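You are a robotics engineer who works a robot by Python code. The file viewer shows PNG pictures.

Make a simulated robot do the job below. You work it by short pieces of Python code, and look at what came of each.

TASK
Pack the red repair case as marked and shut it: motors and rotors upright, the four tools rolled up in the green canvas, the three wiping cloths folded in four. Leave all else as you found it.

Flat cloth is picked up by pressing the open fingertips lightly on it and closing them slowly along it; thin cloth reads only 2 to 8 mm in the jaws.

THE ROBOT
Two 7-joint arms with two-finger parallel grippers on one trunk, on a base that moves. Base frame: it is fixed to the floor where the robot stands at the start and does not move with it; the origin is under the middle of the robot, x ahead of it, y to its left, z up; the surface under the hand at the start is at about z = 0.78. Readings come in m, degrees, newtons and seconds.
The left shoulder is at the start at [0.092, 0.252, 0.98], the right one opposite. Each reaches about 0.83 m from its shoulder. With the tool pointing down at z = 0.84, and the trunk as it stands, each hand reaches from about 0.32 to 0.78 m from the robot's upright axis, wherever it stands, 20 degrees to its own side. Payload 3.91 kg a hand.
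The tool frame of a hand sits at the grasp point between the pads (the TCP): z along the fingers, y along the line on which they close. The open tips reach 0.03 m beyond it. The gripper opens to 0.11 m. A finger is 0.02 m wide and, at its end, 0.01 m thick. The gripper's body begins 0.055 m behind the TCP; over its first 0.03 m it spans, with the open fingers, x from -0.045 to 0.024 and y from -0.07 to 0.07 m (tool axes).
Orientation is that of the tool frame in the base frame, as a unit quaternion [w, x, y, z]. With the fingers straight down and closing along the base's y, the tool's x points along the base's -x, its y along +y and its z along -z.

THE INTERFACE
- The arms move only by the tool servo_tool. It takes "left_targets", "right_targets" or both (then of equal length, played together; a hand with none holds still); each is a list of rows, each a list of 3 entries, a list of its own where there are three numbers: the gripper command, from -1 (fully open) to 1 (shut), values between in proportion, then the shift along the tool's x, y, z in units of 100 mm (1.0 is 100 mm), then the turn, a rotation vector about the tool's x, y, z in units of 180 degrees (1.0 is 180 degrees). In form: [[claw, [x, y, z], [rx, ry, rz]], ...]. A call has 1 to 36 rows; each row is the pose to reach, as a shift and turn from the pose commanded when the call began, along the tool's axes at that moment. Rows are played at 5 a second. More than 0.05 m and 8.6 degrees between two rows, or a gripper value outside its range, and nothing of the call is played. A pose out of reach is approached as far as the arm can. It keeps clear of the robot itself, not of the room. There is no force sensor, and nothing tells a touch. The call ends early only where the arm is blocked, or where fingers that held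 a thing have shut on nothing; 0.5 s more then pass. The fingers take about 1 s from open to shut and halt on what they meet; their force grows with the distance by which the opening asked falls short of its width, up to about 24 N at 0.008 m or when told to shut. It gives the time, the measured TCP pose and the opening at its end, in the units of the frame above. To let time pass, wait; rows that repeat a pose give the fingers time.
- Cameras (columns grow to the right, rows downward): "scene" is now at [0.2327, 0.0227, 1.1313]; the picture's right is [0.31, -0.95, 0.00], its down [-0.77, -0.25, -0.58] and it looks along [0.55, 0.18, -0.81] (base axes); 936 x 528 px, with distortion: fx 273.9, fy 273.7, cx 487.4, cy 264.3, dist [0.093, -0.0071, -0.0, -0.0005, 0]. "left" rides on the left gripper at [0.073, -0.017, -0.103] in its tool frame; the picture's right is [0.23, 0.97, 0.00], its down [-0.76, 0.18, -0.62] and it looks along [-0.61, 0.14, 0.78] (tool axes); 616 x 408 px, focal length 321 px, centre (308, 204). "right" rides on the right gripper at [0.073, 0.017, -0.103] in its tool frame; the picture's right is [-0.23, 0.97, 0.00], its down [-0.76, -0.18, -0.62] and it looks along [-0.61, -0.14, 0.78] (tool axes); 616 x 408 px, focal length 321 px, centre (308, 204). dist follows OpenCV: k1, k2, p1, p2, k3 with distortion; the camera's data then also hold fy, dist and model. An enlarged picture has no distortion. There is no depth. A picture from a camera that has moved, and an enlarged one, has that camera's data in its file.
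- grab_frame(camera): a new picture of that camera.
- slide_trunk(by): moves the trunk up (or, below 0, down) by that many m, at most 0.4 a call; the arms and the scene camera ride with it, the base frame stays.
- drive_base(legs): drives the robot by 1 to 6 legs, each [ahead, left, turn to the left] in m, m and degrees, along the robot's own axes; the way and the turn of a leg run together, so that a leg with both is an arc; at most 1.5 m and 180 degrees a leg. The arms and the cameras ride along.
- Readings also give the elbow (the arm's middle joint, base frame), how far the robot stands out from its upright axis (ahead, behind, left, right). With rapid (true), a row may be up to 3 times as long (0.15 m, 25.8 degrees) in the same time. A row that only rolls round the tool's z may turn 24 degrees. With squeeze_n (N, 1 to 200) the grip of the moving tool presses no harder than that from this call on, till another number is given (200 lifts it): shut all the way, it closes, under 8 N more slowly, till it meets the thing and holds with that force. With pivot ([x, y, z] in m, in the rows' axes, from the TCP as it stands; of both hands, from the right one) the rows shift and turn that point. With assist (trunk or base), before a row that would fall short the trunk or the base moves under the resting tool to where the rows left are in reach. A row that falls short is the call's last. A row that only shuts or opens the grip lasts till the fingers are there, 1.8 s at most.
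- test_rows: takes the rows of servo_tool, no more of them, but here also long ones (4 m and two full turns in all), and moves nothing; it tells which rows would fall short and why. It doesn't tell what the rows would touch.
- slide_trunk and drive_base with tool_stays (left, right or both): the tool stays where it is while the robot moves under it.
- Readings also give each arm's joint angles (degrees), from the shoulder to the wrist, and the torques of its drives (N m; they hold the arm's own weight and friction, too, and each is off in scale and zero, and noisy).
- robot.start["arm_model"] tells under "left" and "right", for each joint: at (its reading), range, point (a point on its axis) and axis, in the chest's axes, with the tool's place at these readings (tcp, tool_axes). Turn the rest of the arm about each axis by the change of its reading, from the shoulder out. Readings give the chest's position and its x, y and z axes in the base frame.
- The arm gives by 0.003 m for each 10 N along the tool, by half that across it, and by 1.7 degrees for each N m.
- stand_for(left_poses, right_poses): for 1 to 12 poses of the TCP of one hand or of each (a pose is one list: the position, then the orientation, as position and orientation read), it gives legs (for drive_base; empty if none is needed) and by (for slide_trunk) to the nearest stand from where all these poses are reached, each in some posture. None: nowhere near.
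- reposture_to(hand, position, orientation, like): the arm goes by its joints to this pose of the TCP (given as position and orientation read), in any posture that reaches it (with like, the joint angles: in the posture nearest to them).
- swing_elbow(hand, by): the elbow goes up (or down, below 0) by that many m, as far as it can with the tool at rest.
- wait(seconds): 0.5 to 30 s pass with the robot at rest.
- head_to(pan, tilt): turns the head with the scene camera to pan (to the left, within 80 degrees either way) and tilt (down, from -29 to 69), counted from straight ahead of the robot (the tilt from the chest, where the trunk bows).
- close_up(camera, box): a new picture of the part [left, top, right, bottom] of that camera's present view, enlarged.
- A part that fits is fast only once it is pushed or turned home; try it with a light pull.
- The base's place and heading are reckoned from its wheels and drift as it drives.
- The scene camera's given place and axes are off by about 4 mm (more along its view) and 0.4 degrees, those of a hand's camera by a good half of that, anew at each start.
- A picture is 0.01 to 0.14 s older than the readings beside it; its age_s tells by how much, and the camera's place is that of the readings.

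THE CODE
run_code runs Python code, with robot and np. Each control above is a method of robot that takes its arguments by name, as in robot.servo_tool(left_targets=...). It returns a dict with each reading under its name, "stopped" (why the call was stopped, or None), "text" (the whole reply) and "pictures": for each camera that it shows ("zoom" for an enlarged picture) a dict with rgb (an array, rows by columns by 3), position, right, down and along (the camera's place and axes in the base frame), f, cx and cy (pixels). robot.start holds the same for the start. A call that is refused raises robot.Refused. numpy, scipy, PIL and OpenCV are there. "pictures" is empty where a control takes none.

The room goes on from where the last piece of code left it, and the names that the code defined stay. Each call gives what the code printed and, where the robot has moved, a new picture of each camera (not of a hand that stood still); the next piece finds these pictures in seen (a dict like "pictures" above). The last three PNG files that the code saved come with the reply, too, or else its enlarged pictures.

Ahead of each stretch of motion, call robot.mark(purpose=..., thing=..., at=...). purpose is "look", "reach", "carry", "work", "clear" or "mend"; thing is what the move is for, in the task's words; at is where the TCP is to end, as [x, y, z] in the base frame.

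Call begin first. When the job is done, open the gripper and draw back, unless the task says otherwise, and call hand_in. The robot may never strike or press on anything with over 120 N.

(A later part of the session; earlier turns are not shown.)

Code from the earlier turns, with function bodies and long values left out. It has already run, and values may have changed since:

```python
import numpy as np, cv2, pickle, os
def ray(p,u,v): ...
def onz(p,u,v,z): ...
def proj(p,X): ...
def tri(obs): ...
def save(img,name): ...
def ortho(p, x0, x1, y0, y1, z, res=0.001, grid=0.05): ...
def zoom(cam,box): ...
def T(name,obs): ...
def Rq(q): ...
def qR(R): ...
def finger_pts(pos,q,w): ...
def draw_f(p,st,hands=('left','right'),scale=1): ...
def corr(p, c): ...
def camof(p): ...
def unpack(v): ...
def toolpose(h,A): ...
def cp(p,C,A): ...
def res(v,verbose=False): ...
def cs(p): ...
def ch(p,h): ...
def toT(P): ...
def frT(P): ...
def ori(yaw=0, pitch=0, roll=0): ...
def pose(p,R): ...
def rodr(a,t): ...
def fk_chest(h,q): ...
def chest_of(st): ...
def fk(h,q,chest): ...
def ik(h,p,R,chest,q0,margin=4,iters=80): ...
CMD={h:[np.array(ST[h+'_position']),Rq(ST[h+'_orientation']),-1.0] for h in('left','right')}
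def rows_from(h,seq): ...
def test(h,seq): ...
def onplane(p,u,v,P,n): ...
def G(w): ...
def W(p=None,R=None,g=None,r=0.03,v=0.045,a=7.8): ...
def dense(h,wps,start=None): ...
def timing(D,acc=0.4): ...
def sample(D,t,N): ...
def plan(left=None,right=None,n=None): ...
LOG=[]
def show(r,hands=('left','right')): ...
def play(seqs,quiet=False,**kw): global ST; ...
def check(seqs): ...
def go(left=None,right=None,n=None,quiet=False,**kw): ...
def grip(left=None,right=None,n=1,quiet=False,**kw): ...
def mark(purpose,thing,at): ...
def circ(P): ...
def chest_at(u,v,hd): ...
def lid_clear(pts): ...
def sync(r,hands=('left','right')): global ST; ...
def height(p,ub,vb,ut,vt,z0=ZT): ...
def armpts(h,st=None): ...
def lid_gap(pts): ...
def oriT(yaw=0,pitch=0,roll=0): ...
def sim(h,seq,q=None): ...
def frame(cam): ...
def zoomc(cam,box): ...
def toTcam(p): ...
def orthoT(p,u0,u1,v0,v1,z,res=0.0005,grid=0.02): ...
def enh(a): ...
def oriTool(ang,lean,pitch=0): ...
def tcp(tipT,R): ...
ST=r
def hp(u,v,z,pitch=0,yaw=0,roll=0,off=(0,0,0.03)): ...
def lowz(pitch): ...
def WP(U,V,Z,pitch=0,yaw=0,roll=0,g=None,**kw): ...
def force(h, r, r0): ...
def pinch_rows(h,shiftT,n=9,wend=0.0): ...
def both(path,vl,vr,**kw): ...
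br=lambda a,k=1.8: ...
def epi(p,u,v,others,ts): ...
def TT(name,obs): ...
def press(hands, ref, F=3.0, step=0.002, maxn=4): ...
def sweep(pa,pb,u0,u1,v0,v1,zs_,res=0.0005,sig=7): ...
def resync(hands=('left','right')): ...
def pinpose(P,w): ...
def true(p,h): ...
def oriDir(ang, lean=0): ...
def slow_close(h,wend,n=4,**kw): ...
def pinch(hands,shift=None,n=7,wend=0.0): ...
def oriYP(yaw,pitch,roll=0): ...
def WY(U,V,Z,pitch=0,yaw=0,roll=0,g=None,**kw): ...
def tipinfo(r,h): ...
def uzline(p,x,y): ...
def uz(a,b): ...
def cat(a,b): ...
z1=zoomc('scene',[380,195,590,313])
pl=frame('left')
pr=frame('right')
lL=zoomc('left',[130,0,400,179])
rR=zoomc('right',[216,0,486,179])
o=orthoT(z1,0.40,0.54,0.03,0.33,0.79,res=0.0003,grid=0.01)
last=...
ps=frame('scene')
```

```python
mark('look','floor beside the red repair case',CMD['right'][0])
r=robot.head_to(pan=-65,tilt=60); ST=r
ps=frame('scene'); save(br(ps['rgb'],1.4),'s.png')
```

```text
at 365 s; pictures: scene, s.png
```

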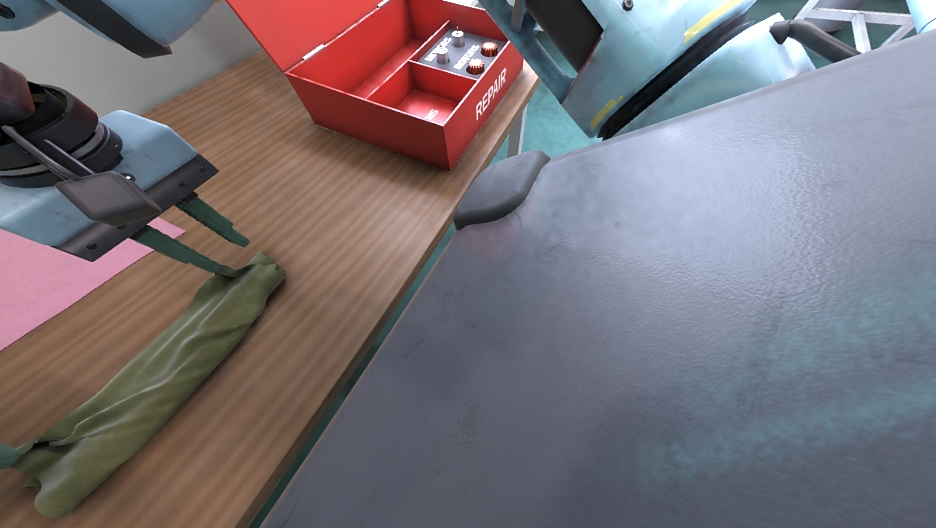

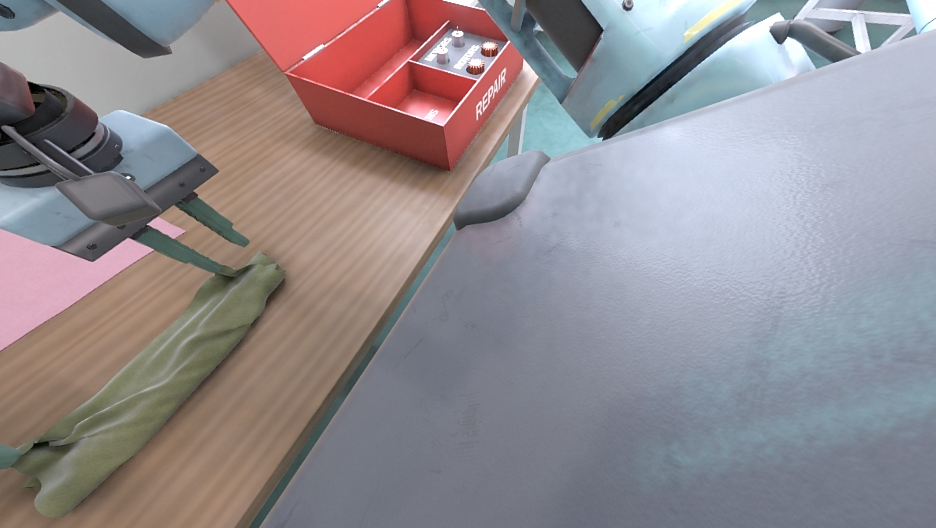

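```python
for px in [(865,52),(820,20),(550,140),(600,142),(915,30)]:
    print(px,[np.round(toT(onz(ps,*px,z)),2) for z in (0,0.3,0.7)])
save(br(zoomc('scene',[740,0,936,110])['rgb'],1.2),'z1.png')
r=robot.head_to(pan=0,tilt=52); ST=r
ps=frame('scene'); 
for px in [(935,365),(935,490),(700,490)]: print(px,toT(onz(ps,*px,0)))
```

```text
(865, 52) [array([-1.23, -3.03,  0.  ]), array([-0.87, -2.19,  0.3 ]), array([-0.39, -1.08,  0.7 ])]
(820, 20) [array([-1.  , -3.44,  0.  ]), array([-0.7, -2.5,  0.3]), array([-0.3 , -1.24,  0.7 ])]
(550, 140) [array([ 0.41, -1.44,  0.  ]), array([ 0.33, -1.03,  0.3 ]), array([ 0.23, -0.48,  0.7 ])]
(600, 142) [array([ 0.13, -1.54,  0.  ]), array([ 0.13, -1.1 ,  0.3 ]), array([ 0.13, -0.51,  0.7 ])]
(915, 30) [array([-1.52, -3.41,  0.  ]), array([-1.08, -2.47,  0.3 ]), array([-0.5 , -1.22,  0.7 ])]
(935, 365) [ 0.5736 -1.4608  0.    ]
(935, 490) [ 0.2142 -1.1254  0.    ]
(700, 490) [ 0.1764 -0.4764  0.    ]
at 367 s; pictures: scene, z1.png
```

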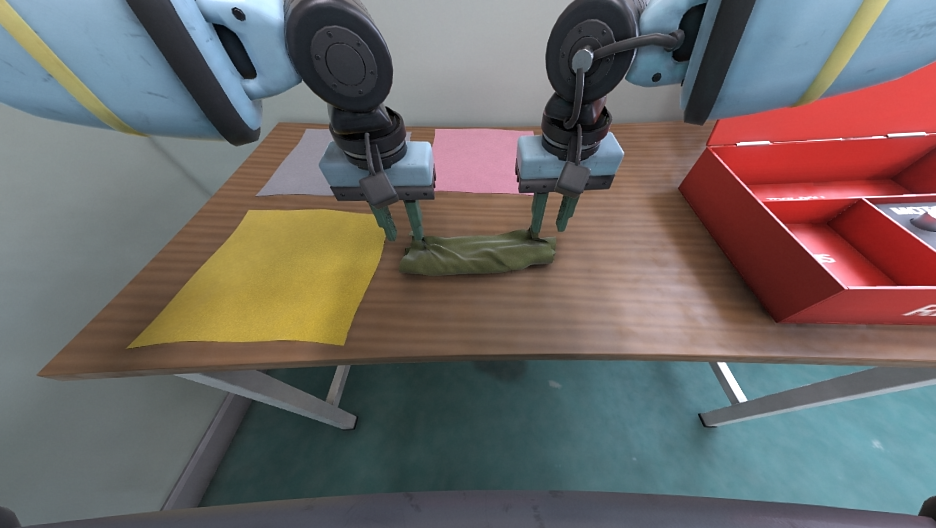

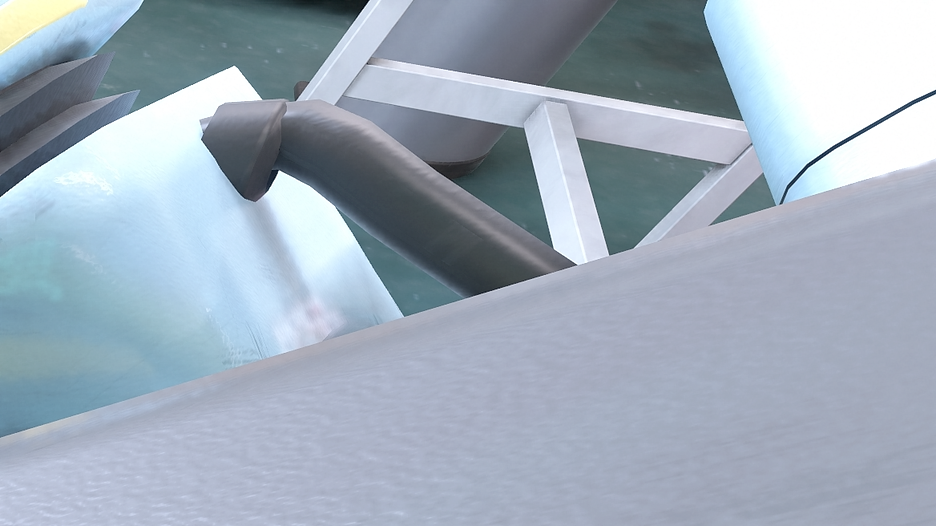

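```python
Lw=[WP(0.460,0.285,0.84,0,-45,g=G(0.07)),WP(0.463,0.2835,0.828,0,-87,g=G(0.096))]
Rw=[WP(0.472,0.078,0.842,0,-45,g=G(0.07)),WP(0.473,0.076,0.83,0,-87,g=G(0.096))]
# dry run of the later poses, as seen from the base after its drive
dv=0.50
s=plan(left=Lw+[WP(0.463,0.2835,0.781,0,-87),WP(0.46,0.277,0.93,5,-90),WP(0.575,-0.296+dv,0.93,12,-90),WP(0.578,-0.296+dv,0.80,12,-90)],
       right=Rw+[WP(0.473,0.076,0.784,0,-87),WP(0.46,0.083,0.93,5,-90),WP(0.575,-0.49+dv,0.93,12,-90),WP(0.578,-0.49+dv,0.80,12,-90)])
print(check(s))
for h in s:
    o=sim(h,s[h]); print(h,np.round(o[-1][0]),[round(lid_gap(x[2]-frT([0,dv,0])),3) for x in o[-14::2]])
mark('reach','the four tools rolled up in the green canvas',frT([0.468,0.18,0.813]))
r=go(left=Lw,right=Rw)
pl=frame('left'); pr=frame('right')
o=orthoT(pl,0.39,0.54,0.22,0.36,0.787,res=0.00025,grid=0.01); a=br(np.array(o),1.4)
o=orthoT(pr,0.39,0.54,0.02,0.16,0.79,res=0.00025,grid=0.01); save(cat(a,br(np.array(o),1.4)),'a.png')
```

```text
every row is in reach
left [ 137.   10. -100.   73.   92.  -79.  -28.] [np.float64(0.161), np.float64(0.158), np.float64(0.163), np.float64(0.198), np.float64(0.153), np.float64(0.106), np.float64(0.085)]
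right [ 152.   25. -123.   85.  -74.   64.  -37.] [np.float64(0.15), np.float64(0.149), np.float64(0.156), np.float64(0.197), np.float64(0.153), np.float64(0.106), np.float64(0.085)]
t 370.1 stopped: None
left pos [0.4425 0.3133 0.858 ] T [0.462  0.2838 0.858 ] err mm [-1.   0.2  0. ] deg [ 0.2  0.  -0.1] w 0.0952 q [141.3, 28.8, -97.4, 99.3, 102.4, -87.8, -17.8] elbow [0.289, 0.5811, 1.054]
right pos [0.4662 0.1069 0.8602] T [0.4722 0.0763 0.8602] err mm [-0.8  0.2  0.2] deg [-0.1  0.1 -0.1] w 0.0944 q [153.8, 23.0, -114.3, 95.7, -65.8, 75.9, -28.7] elbow [0.3291, -0.161, 1.1141]
at 370 s; pictures: scene, right, left, a.png
```

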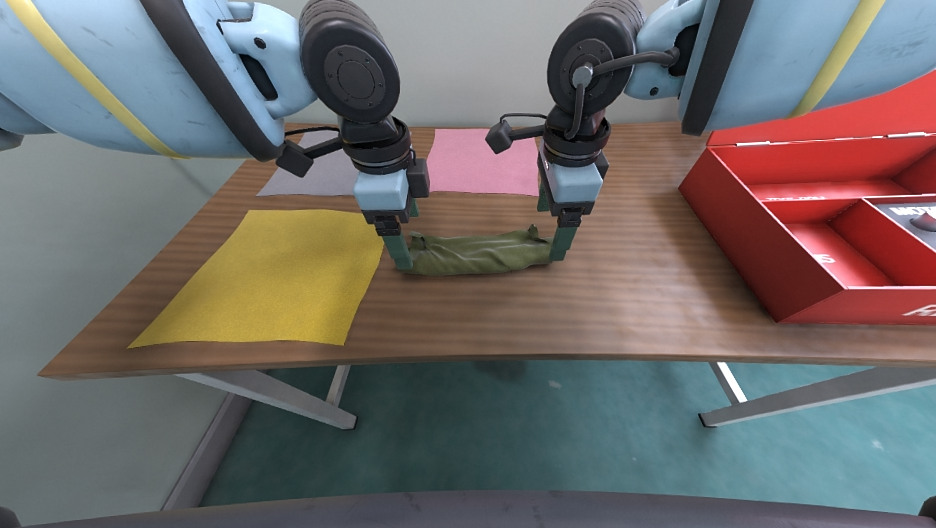

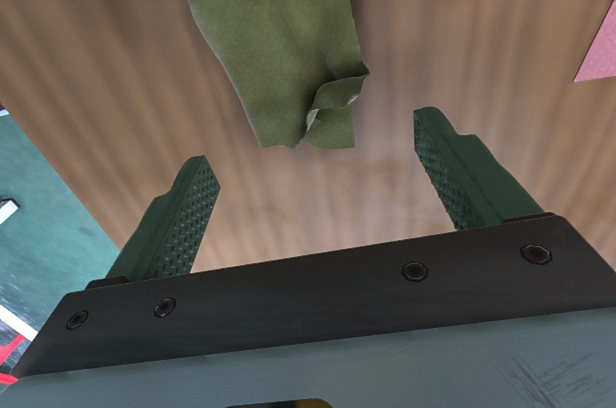

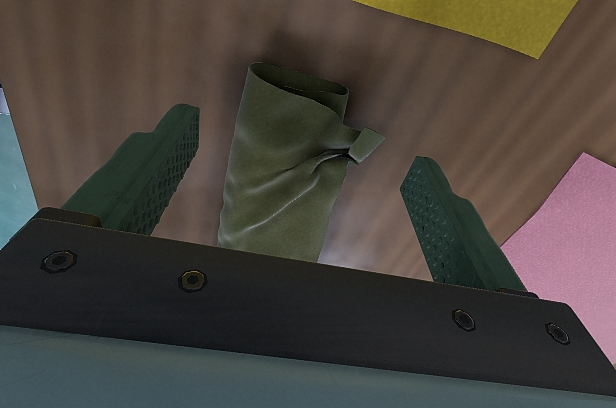

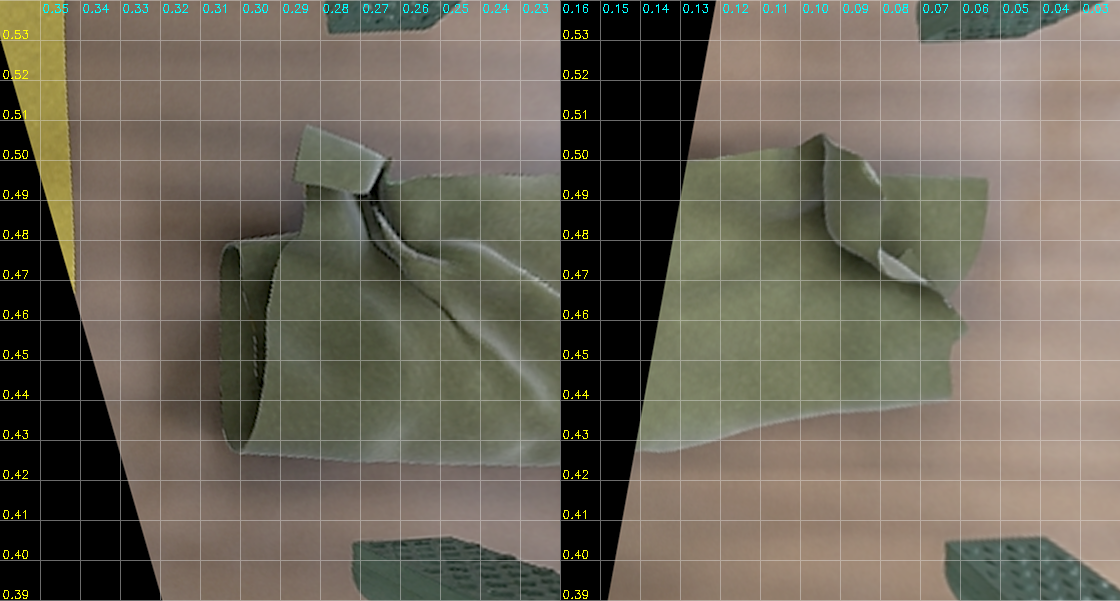

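```python
r0=go(left=[WP(0.461,0.285,0.80,0,-88),WP(0.461,0.285,0.7815,0,-88,v=0.02)],right=[WP(0.469,0.074,0.803,0,-88,g=G(0.085)),WP(0.469,0.074,0.7845,0,-88,v=0.02)])
def rows(h,pts):
    return [(hp(u,v,z,0,-88)[0],hp(u,v,z,0,-88)[1],G(w)) for u,v,z,w in pts]
n=8; L=[];Rr=[]
for i in range(1,n+1):
    t=i/n
    L.append((0.461-0.005*t,0.285-0.011*t,0.7815+0.0008*(i%2),0.096+(0.0005-0.096)*min(1,t**0.8)))
    Rr.append((0.469-0.002*t,0.074+0.009*t,0.7845+0.0008*(i%2),0.085+(0.0005-0.085)*min(1,t**0.8)))
r=play({'left':rows('left',L),'right':rows('right',Rr)})
for h in('left','right'): print(h,force(h,r,r0))
z1=zoomc('scene',[380,195,590,313]); save(br(z1['rgb'],1.6),'z1.png')
```

```text
t 371.2 stopped: None
left pos [0.4408 0.3145 0.8114] T [0.4604 0.2851 0.8114] err mm [-0.6  0.  -0.1] deg [ 0.1  0.1 -0.1] w 0.0952 q [136.7, 29.3, -99.2, 100.9, 97.7, -84.3, -17.5] elbow [0.293, 0.5839, 1.029]
right pos [0.463  0.1046 0.8145] T [0.4688 0.0742 0.8145] err mm [-0.2  0.2  0. ] deg [-0.   0.2 -0.1] w 0.0855 q [149.9, 23.3, -116.4, 97.9, -70.2, 71.6, -25.5] elbow [0.3369, -0.163, 1.0931]
t 373.3 stopped: None
left pos [0.4363 0.3035 0.8118] T [0.4552 0.2744 0.8118] err mm [-0.9  0.3  0.3] deg [ 0.1  0.1 -0.1] w 0.0067 q [137.5, 27.9, -99.9, 101.3, 98.4, -83.5, -15.9] elbow [0.2961, 0.5758, 1.0328]
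right pos [0.4604 0.1135 0.8153] T [0.4668 0.0832 0.8153] err mm [-0.2  0.2  0.8] deg [-0.1  0.2 -0.1] w 0.004 q [150.6, 21.7, -117.1, 97.6, -69.1, 70.9, -24.9] elbow [0.338, -0.1538, 1.097]
left [ 0.2 -0.  -1.5]
right [ 0.2  1.6 -1.9]
at 373 s; pictures: scene, right, left, z1.png
```

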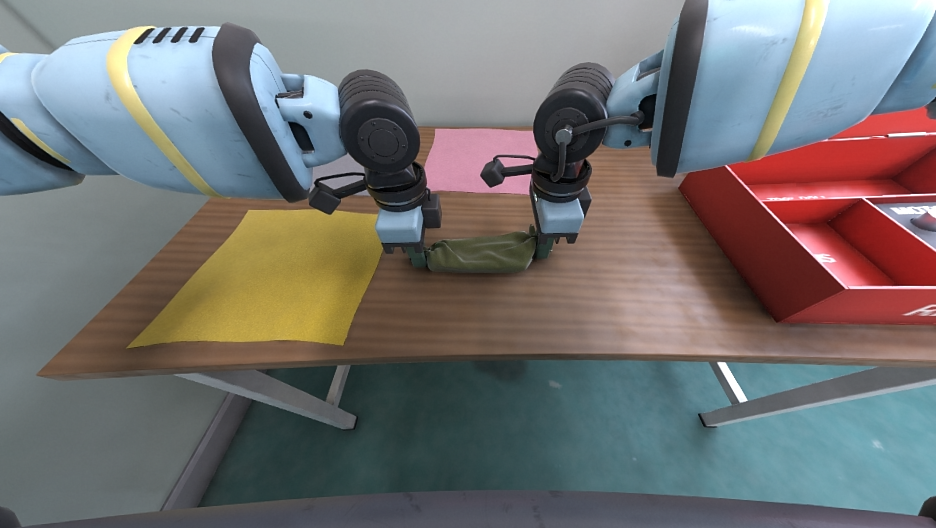

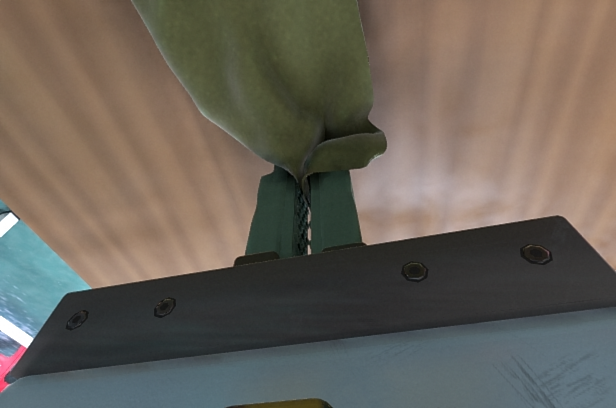

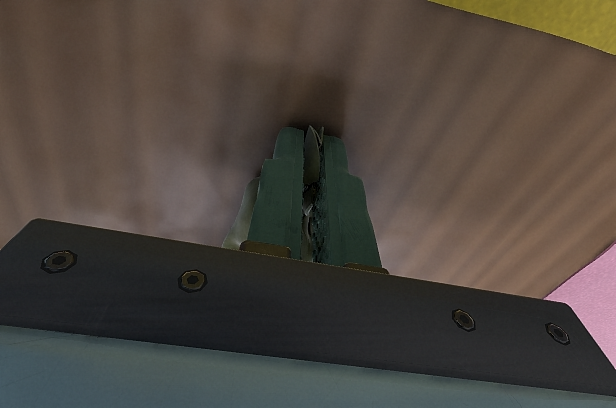

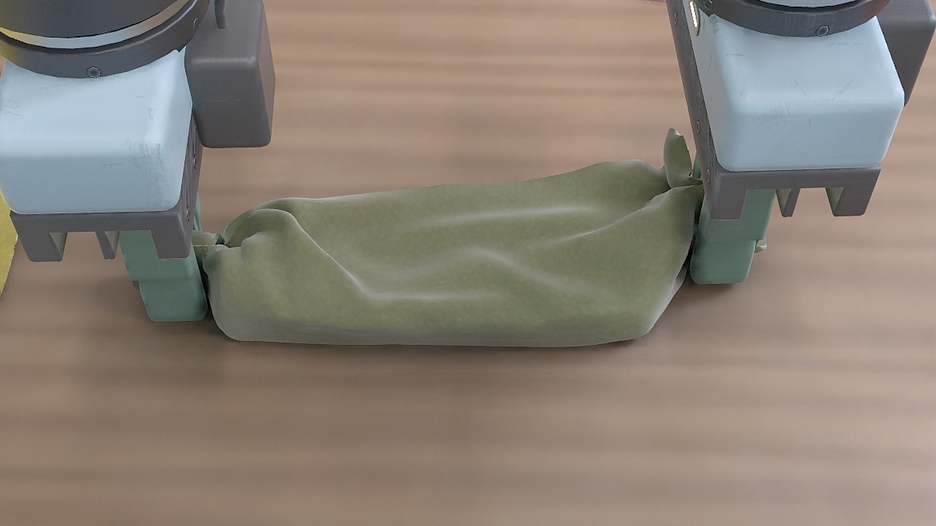

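```python
mark('carry','the four tools rolled up in the green canvas',frT([0.572,-0.39,0.83]))
r=go(left=[WP(0.456,0.274,0.815,0,-88,v=0.02)],right=[WP(0.467,0.083,0.818,0,-88,v=0.02)])
for h in('left','right'): print(h,force(h,r,r0))
z1=zoomc('scene',[380,195,590,313]); save(br(z1['rgb'],1.6),'z1.png')
```

```text
t 374.4 stopped: None
left pos [0.4359 0.3036 0.845 ] T [0.4548 0.2745 0.845 ] err mm [-1.3  0.4  0. ] deg [ 0.1  0.1 -0.1] w 0.0067 q [139.9, 28.0, -97.4, 100.7, 101.2, -86.9, -16.4] elbow [0.2929, 0.5771, 1.0459]
right pos [0.4595 0.1137 0.8485] T [0.4659 0.0835 0.8485] err mm [-1.1  0.4  0.5] deg [-0.3  0.2 -0.1] w 0.0038 q [153.1, 22.2, -114.8, 97.0, -66.6, 74.5, -25.8] elbow [0.331, -0.1569, 1.11]
left [ 1.1 -0.6  0.1]
right [ 1.2 -1.2  0.6]
at 374 s; pictures: scene, right, left, z1.png
```

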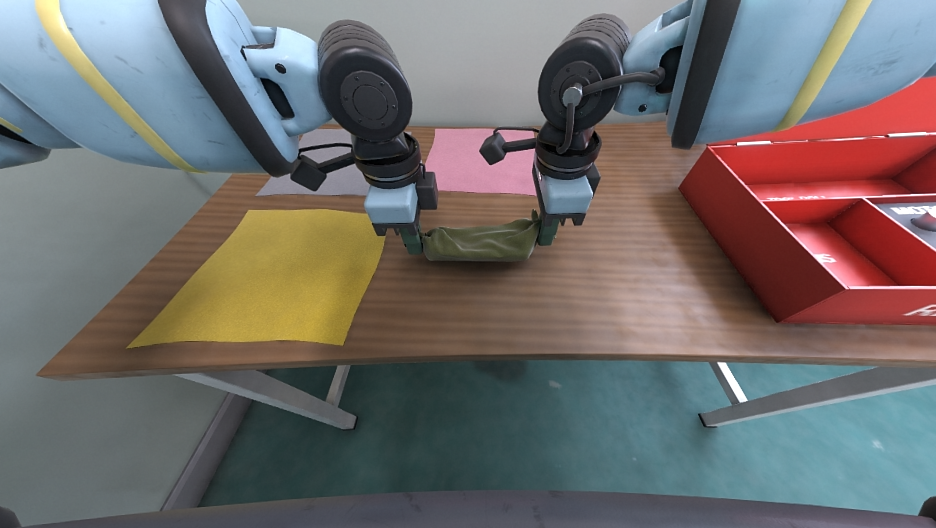

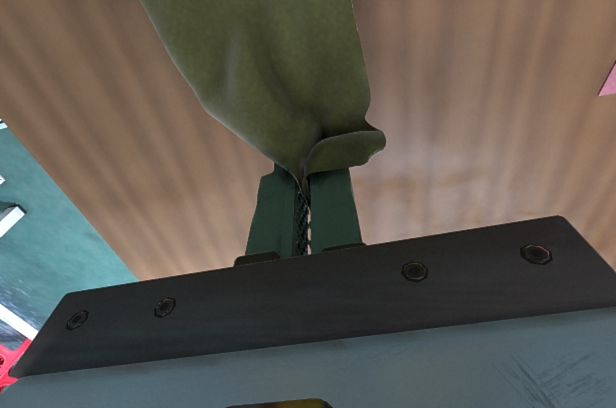

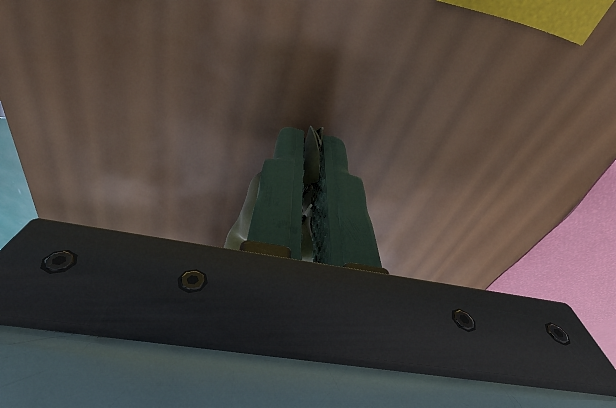

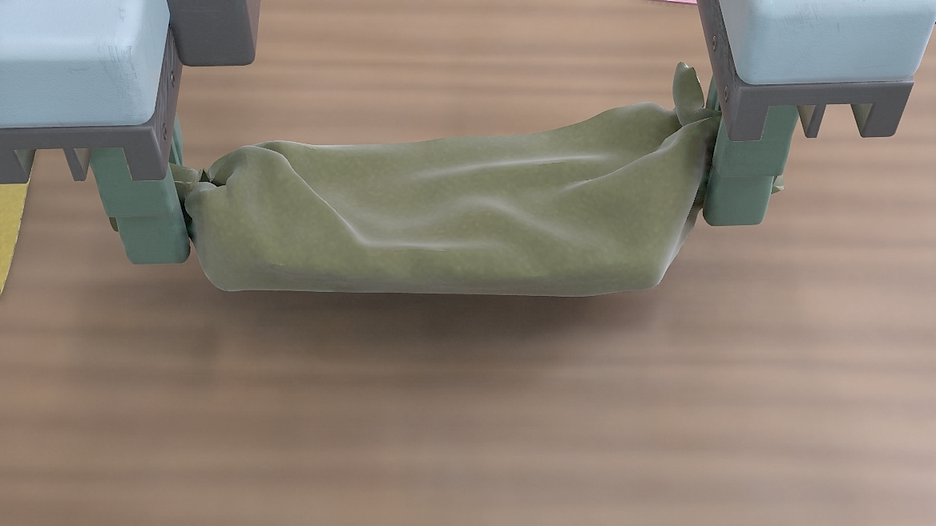

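```python
r=go(left=[WP(0.46,0.274,0.915,5,-88,v=0.035)],right=[WP(0.471,0.083,0.918,5,-88,v=0.035)])
r=robot.drive_base(legs=[[0,-0.48,0]]); sync(r); print(r['stopped'],r['robot x, y, heading'],r['left_gripper_width'],r['right_gripper_width'])
print(tipinfo(r,'left'),tipinfo(r,'right'))
ps=frame('scene'); save(br(ps['rgb'],1.2),'s.png')
```

```text
t 375.7 stopped: None
left pos [0.4372 0.3037 0.9457] T [0.4561 0.2745 0.9457] err mm [-1.3  0.4  0.8] deg [ 0.1 -0.   0. ] w 0.0067 q [149.6, 27.6, -92.9, 98.4, 106.4, -93.2, -17.1] elbow [0.2779, 0.5728, 1.0991]
right pos [0.4617 0.1138 0.9483] T [0.4681 0.0834 0.9483] err mm [-0.3  0.4  0.4] deg [0.  0.1 0. ] w 0.0038 q [154.6, 24.8, -99.9, 94.6, -69.3, 88.5, -24.3] elbow [0.322, -0.1699, 1.1231]
None [-0.0442, -0.3076, 4.0] 0.0067 0.0038
(0.455 -0.203 0.915) p   5 y -88 w0.0067 (0.467 -0.394 0.918) p   5 y -88 w0.0038
at 408 s; pictures: scene, right, left, s.png
```

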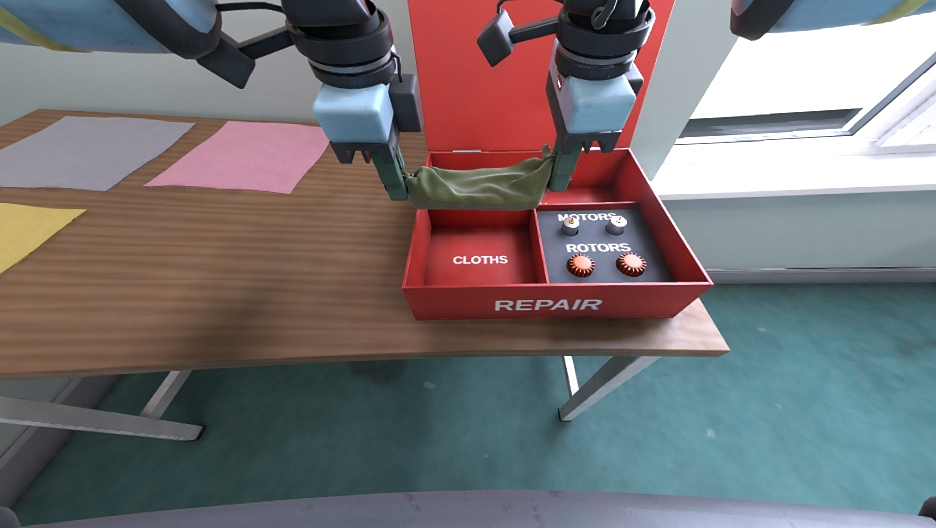

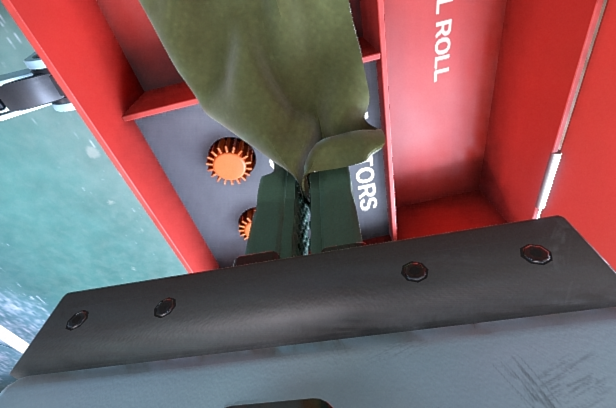

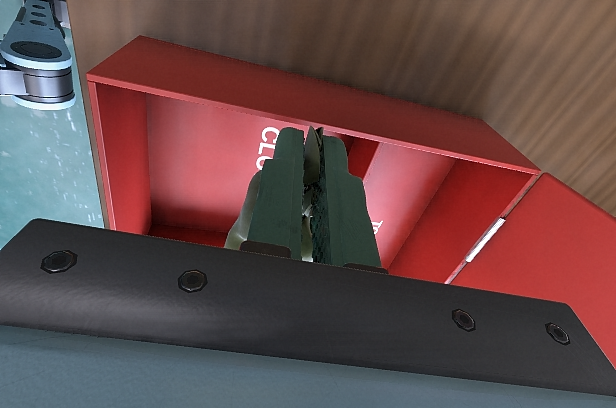

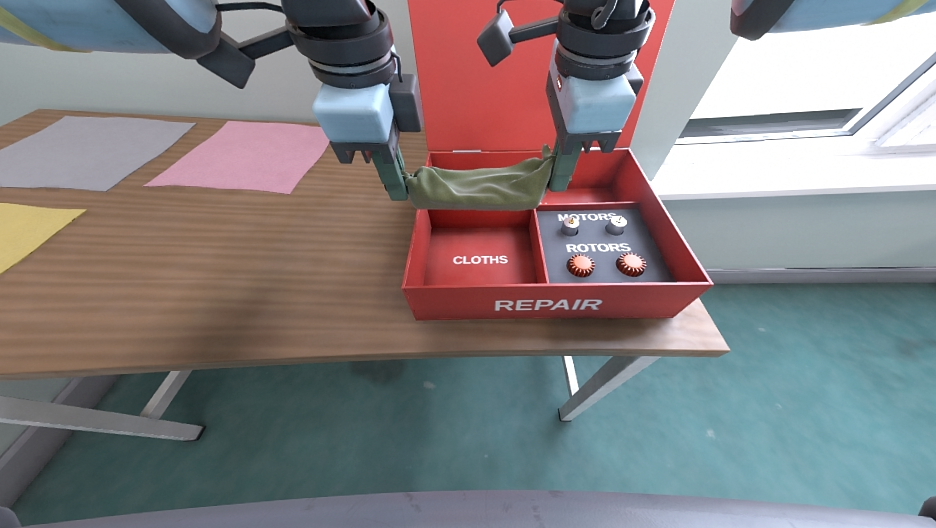

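```python
resync()
z1=zoomc('scene',[385,130,735,330]); save(br(z1['rgb'],1.3),'z1.png')
o=orthoT(z1,0.31,0.66,-0.60,-0.18,0.8695,res=0.0005); save(br(np.array(o),1.3),'o.png')
pr=frame('right'); pl=frame('left')
print('divider top',toT(onz(pr,392,236,0.838)),toT(onz(pr,378,20,0.838)))
print('left cam rim',toT(onz(pl,87,74,0.8685)),toT(onz(pl,542,171,0.8685)))
print('right cam rim back',toT(onz(pr,540,190,0.8705)),toT(onz(pr,597,20,0.8705)))
```

```text
divider top [ 0.524  -0.5422  0.838 ] [ 0.5217 -0.3614  0.838 ]
left cam rim [ 0.3466 -0.2098  0.8685] [ 0.6297 -0.2071  0.8685]
right cam rim back [ 0.6265 -0.491   0.8705] [ 0.6288 -0.3791  0.8705]
at 408 s; pictures: z1.png, o.png
```

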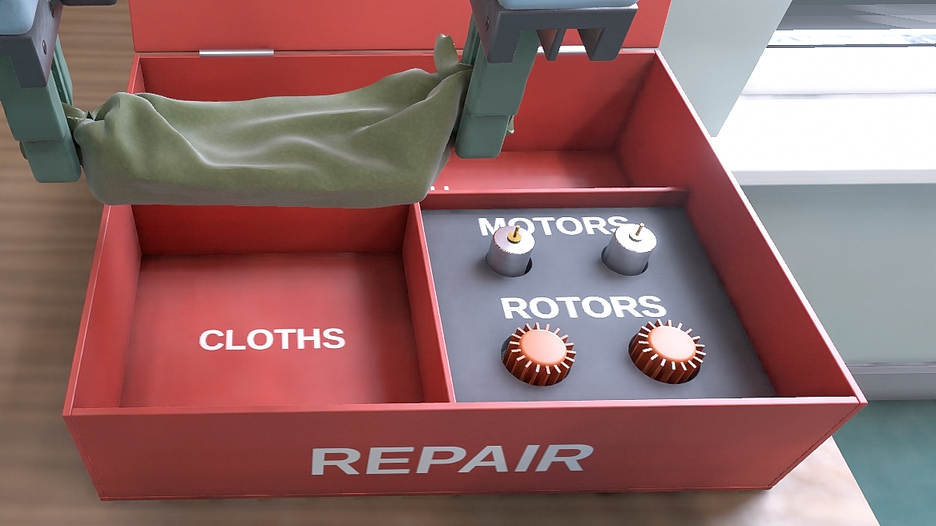

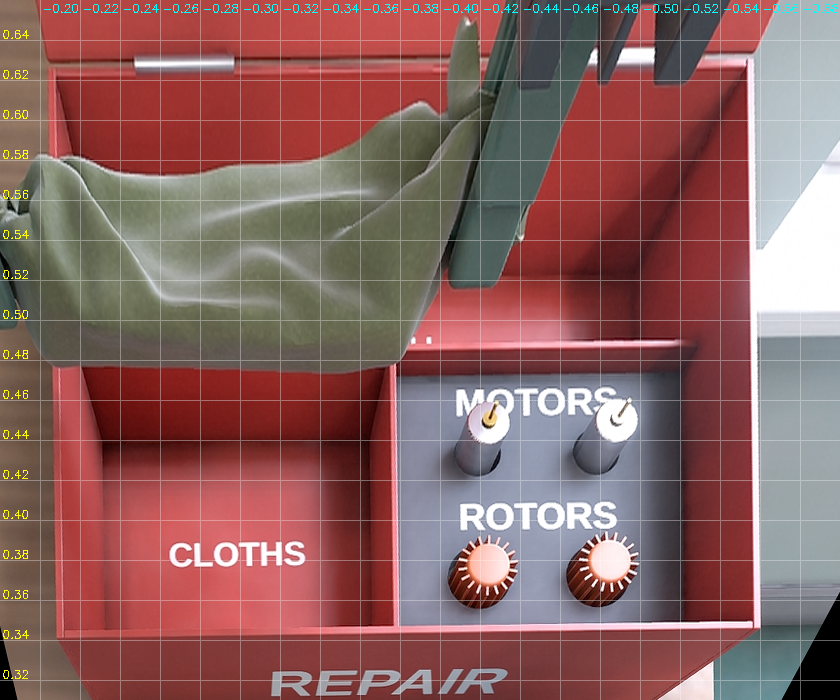

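```python
mark('carry','the four tools rolled up in the green canvas',frT([0.566,-0.38,0.822]))
vl,vr=-0.2875,-0.4785
Lw=[WP(0.545,-0.275,0.91,14,-88),WP(0.568,vl,0.88,15,-88,v=0.035),WP(0.569,vl,0.83,15,-88,v=0.025)]
Rw=[WP(0.557,-0.466,0.913,14,-88),WP(0.580,vr,0.883,15,-88,v=0.035),WP(0.581,vr,0.833,15,-88,v=0.025)]
s=plan(Lw,Rw); print(check(s))
for h in s:
    o=sim(h,s[h]); print(h,np.round(o[-1][0]),min(round(lid_gap(x[2]),3) for x in o))
r=go(left=Lw,right=Rw)
z1=zoomc('scene',[385,100,735,300]); save(br(z1['rgb'],1.3),'z1.png')
```

```text
every row is in reach
left [140.  10. -99.  75.  91. -80. -23.] 0.109
right [ 145.   31. -107.   86.  -86.   75.  -38.] 0.098
t 410.1 stopped: None
left pos [ 0.5784 -0.251   0.859 ] T [ 0.5608 -0.2882  0.859 ] err mm [-0.4 -0.7  0. ] deg [-0.   0.2 -0.3] w 0.0067 q [139.3, 9.6, -98.3, 74.8, 90.1, -81.0, -23.0] elbow [0.352, -0.0019, 1.049]
right pos [ 0.6025 -0.4402  0.8624] T [ 0.5725 -0.4786  0.8624] err mm [-0.7 -0.1  0.4] deg [ 0.3 -0.   0.2] w 0.0038 q [145.0, 31.4, -106.4, 86.6, -86.2, 75.2, -37.6] elbow [0.358, -0.6831, 1.0672]
at 410 s; pictures: scene, right, left, z1.png
```

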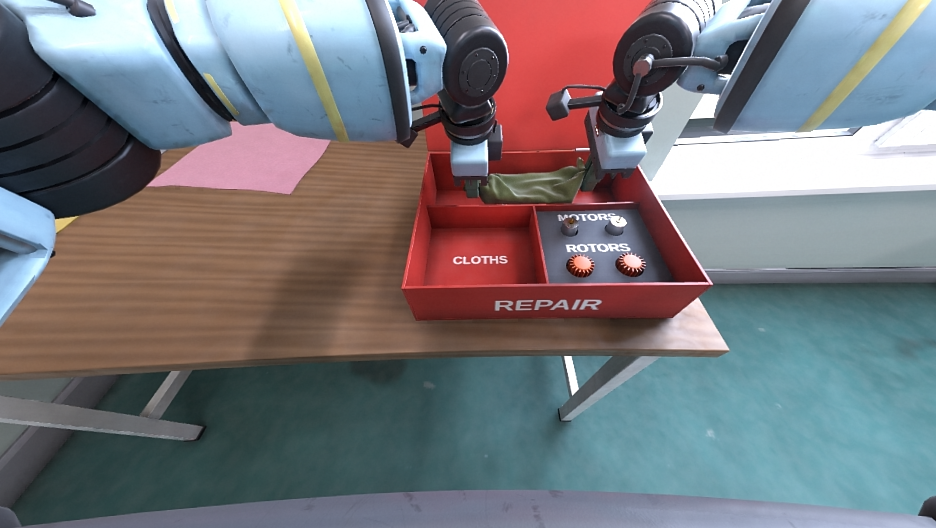

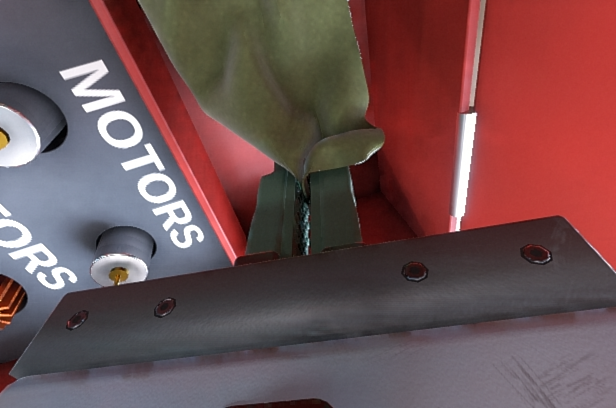

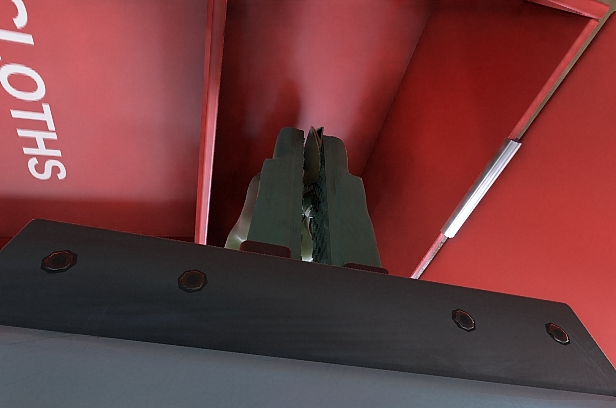

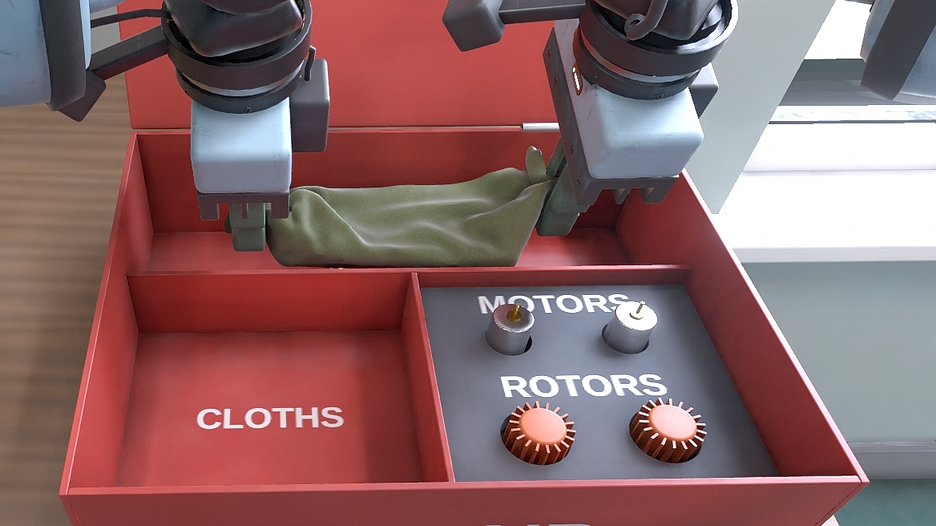

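```python
r0=ST
r=go(left=[WP(0.570,vl,0.792,15,-88,v=0.018)],right=[WP(0.581,vr,0.795,15,-88,v=0.018)])
for h in('left','right'): print(h,force(h,r,r0))
mark('clear','the four tools rolled up in the green canvas',frT([0.50,-0.38,0.97]))
r=go(left=[WP(0.570,vl+0.002,0.7945,15,-88,g=G(0.028),v=0.002,r=0.0005),WP(0.565,vl+0.006,0.83,15,-88,v=0.03),WP(0.555,vl+0.008,0.875,15,-88),WP(0.53,vl+0.03,0.93,10,-88)],
     right=[WP(0.581,vr-0.002,0.7975,15,-88,g=G(0.028),v=0.002,r=0.0005),WP(0.575,vr-0.006,0.833,15,-88,v=0.03),WP(0.565,vr-0.008,0.878,15,-88),WP(0.54,vr-0.01,0.93,10,-88)])
z1=zoomc('scene',[420,130,660,265]); save(br(z1['rgb'],1.5),'z1.png')
pr=frame('right'); save(br(pr['rgb'],1.5),'r.png')
```

```text
t 411.2 stopped: None
left pos [ 0.5794 -0.2499  0.8208] T [ 0.5619 -0.2872  0.8208] err mm [-0.4  0.3 -0.2] deg [-0.   0.2 -0.3] w 0.0067 q [136.8, 9.6, -101.2, 75.6, 88.4, -77.1, -21.8] elbow [0.3549, -0.0019, 1.0342]
right pos [ 0.6026 -0.4398  0.8238] T [ 0.5726 -0.4782  0.8238] err mm [-0.6  0.3 -0.2] deg [ 0.3 -0.   0.2] w 0.0038 q [141.6, 31.6, -107.8, 87.6, -89.3, 71.8, -36.0] elbow [0.362, -0.683, 1.0489]
left [ 0.8 -1.2 -0.9]
right [-4.1 -2.3  1.7]
t 413.1 stopped: None
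left pos [ 0.54   -0.223   0.9597] T [ 0.5243 -0.2577  0.9597] err mm [-0.5 -0.3  0.2] deg [-0.1  0.1 -0.1] w 0.0277 q [148.5, 14.5, -93.0, 77.7, 101.2, -92.2, -25.0] elbow [0.3309, 0.025, 1.1]
right pos [ 0.5655 -0.453   0.9593] T [ 0.5347 -0.4889  0.9593] err mm [-0.  -0.4 -0.2] deg [-0.1  0.2  0.4] w 0.0279 q [154.0, 32.9, -102.0, 86.1, -75.4, 88.8, -40.6] elbow [0.3379, -0.6911, 1.11]
at 413 s; pictures: scene, right, left, z1.png, r.png
```

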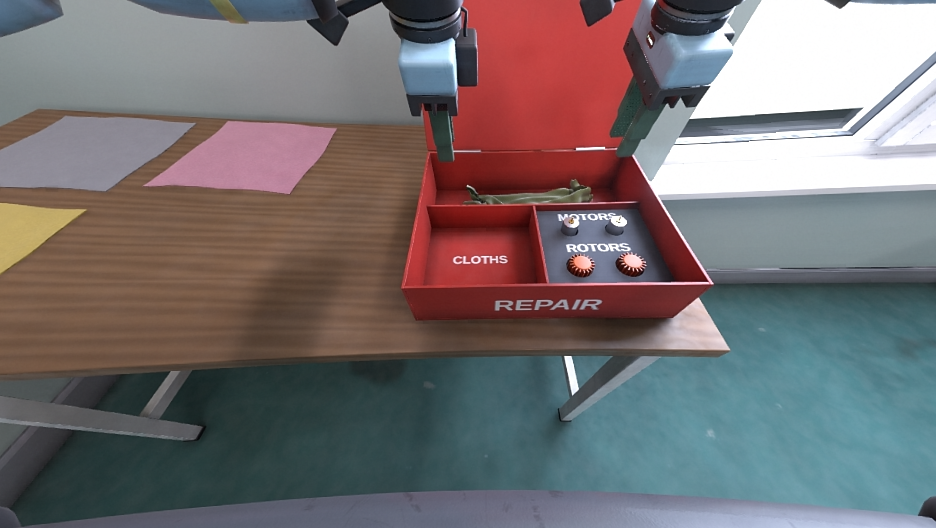

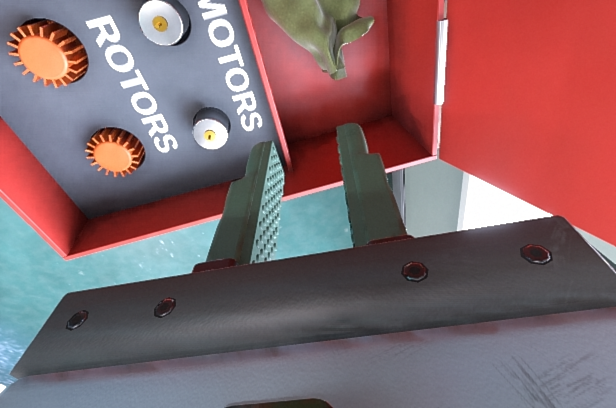

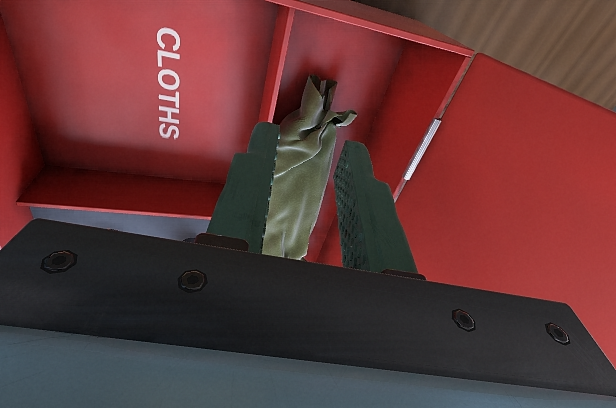

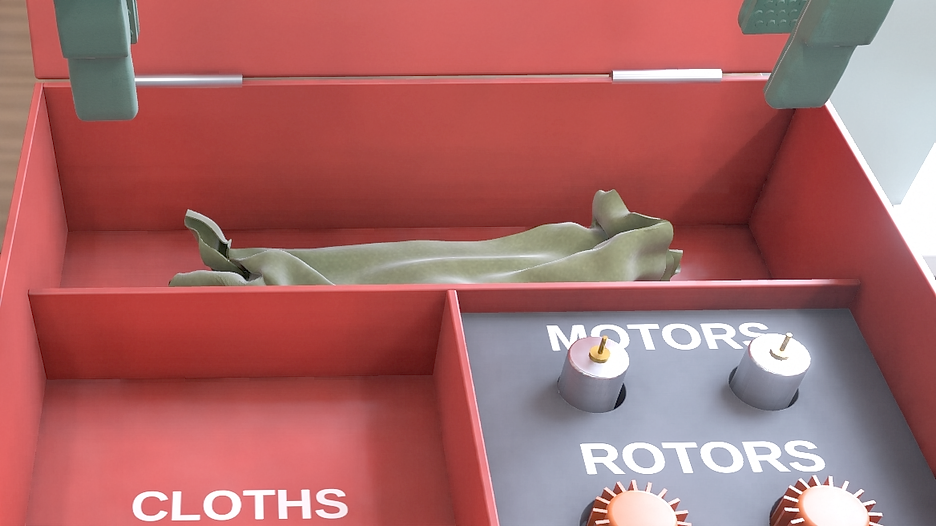

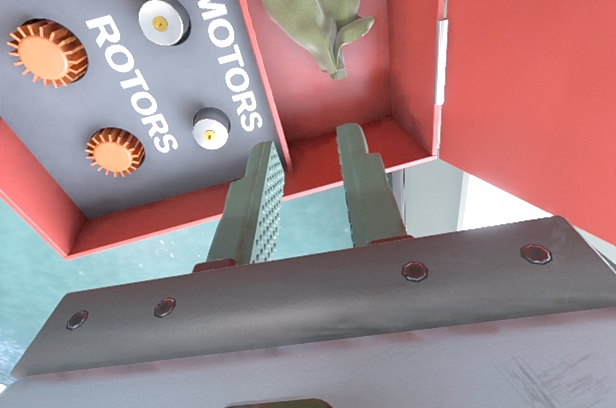

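```python
a=zoomc('left',[170,60,470,262]); b=zoomc('right',[240,0,400,105])
save(br(cat(a['rgb'],b['rgb']),1.3),'a.png')
pl=frame('left'); o=orthoT(true(pl,'left'),0.51,0.64,-0.56,-0.2,0.80,res=0.0003,grid=0.02); save(br(np.array(o),1.3),'o.png')
```

```text
at 413 s; pictures: a.png, o.png
```

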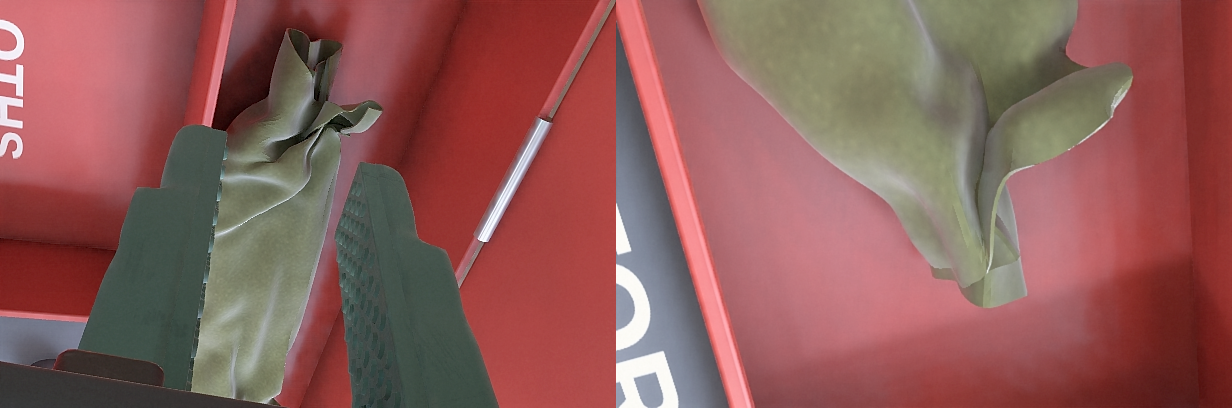

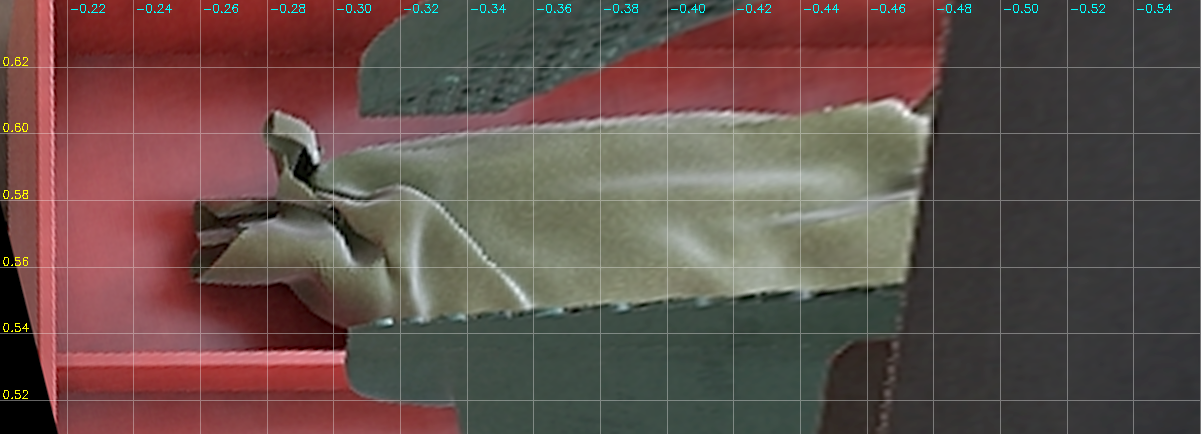

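```python
mark('reach','pink wiping cloth',frT([0.75,0.18,0.82]))
r=robot.drive_base(legs=[[0,0.36,0],[0.13,0.114,0]]); sync(r); print(r['stopped'],r['t'],r['robot x, y, heading'])
print(tipinfo(r,'left'),tipinfo(r,'right'))
```

```text
None 418.4 [0.0529, 0.1725, 3.8]
(0.658 0.216 0.929) p  10 y -88 w0.0277 (0.669 -0.015 0.930) p  10 y -88 w0.0279
at 418 s; pictures: scene, right, left
```

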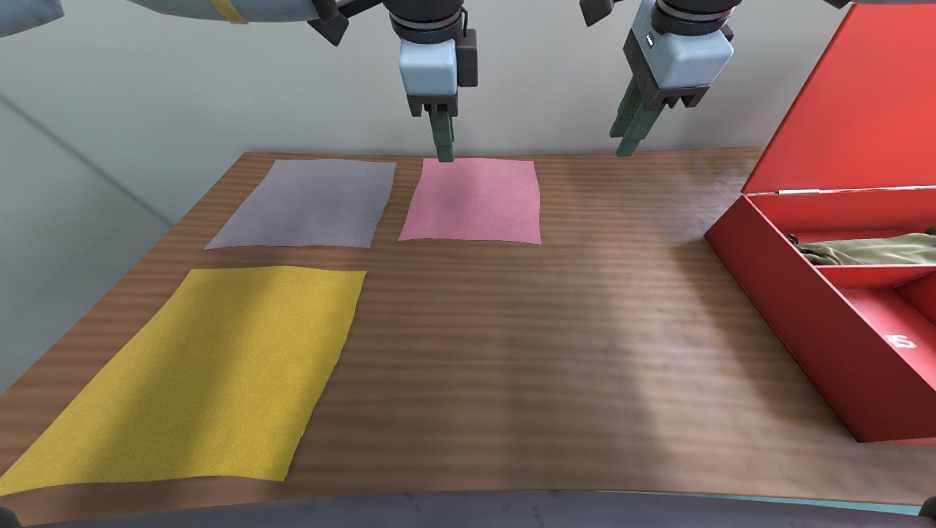

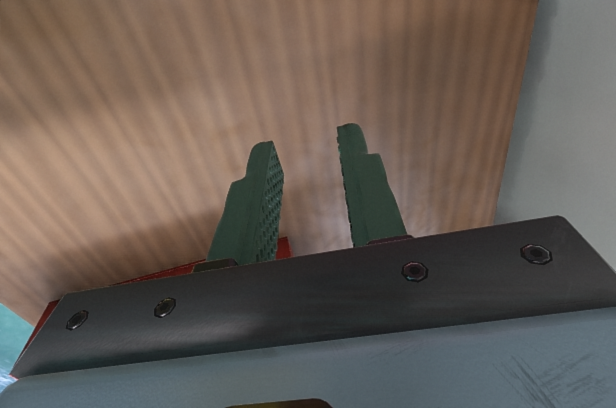

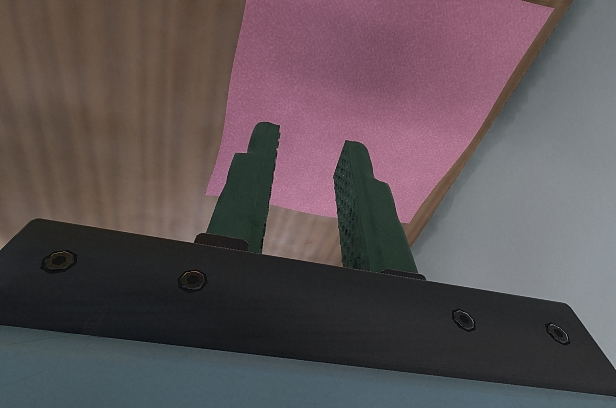

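```python
resync()
z1=zoomc('scene',[380,145,570,252]); 
o=orthoT(z1,0.60,0.90,0.03,0.34,0.7835,res=0.0004); save(np.array(o),'o.png')
import cv2
def outline(p,maskf,z=0.7835):
    rgb=p['rgb'].astype(float); m=maskf(rgb).astype(np.uint8)
    m=cv2.morphologyEx(m,cv2.MORPH_OPEN,np.ones((3,3),np.uint8)); m=cv2.morphologyEx(m,cv2.MORPH_CLOSE,np.ones((5,5),np.uint8))
    cs,_=cv2.findContours(m,cv2.RETR_EXTERNAL,cv2.CHAIN_APPROX_NONE); c=max(cs,key=cv2.contourArea)[:,0,:]
    return np.array([toT(onz(p,x,y,z))[:2] for x,y in c[::3]])
def corners(P):
    c=P.mean(0); d=P-c
    return {k:np.round(P[np.argmax(d@np.array(w))],4) for k,w in dict(NL=(-1,1),NR=(-1,-1),FL=(1,1),FR=(1,-1)).items()}
def mids(P):
    C=corners(P); out={}
    for k,a,b in [('L','NL','FL'),('R','NR','FR'),('N','NL','NR'),('F','FL','FR')]:
        m=(C[a]+C[b])/2; e=C[b]-C[a]; e/=np.linalg.norm(e); n=np.array([-e[1],e[0]])
        s=(P-m)@e; t=(P-m)@n; sel=(np.abs(s)<0.006)&(np.abs(t)<0.03)
        out[k]=np.round(m+n*np.median(t[sel]),4) if sel.any() else None
        print(k,'len',round(float(np.linalg.norm(C[b]-C[a])),4),'mid',out[k],'dir',np.round(np.degrees(np.arctan2(e[1],e[0])),1))
    print(C); return C,out
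pinkm=lambda a:(a[...,2]>a[...,1]+8)&(a[...,0]>a[...,1]+30)
P=outline(z1,pinkm); C,M=mids(P)
pl=frame('left'); print([np.round(toT(onz(true(pl,'left'),*px,0.7835)),4) for px in [(205,194),(409,223),(554,8)]])
```

```text
L len 0.2512 mid [0.7468 0.312 ] dir -2.6
R len 0.2509 mid [0.7376 0.0607] dir -2.4
N len 0.2462 mid [0.6229 0.1958] dir -92.1
F len 0.2457 mid [0.8755 0.1848] dir -92.1
{'NL': array([0.6214, 0.319 ]), 'NR': array([0.6125, 0.073 ]), 'FL': array([0.8724, 0.3078]), 'FR': array([0.8632, 0.0623])}
[array([0.6145, 0.0713, 0.7835]), array([0.8663, 0.0585, 0.7835]), array([0.8747, 0.3071, 0.7835])]
at 418 s; pictures: o.png
```

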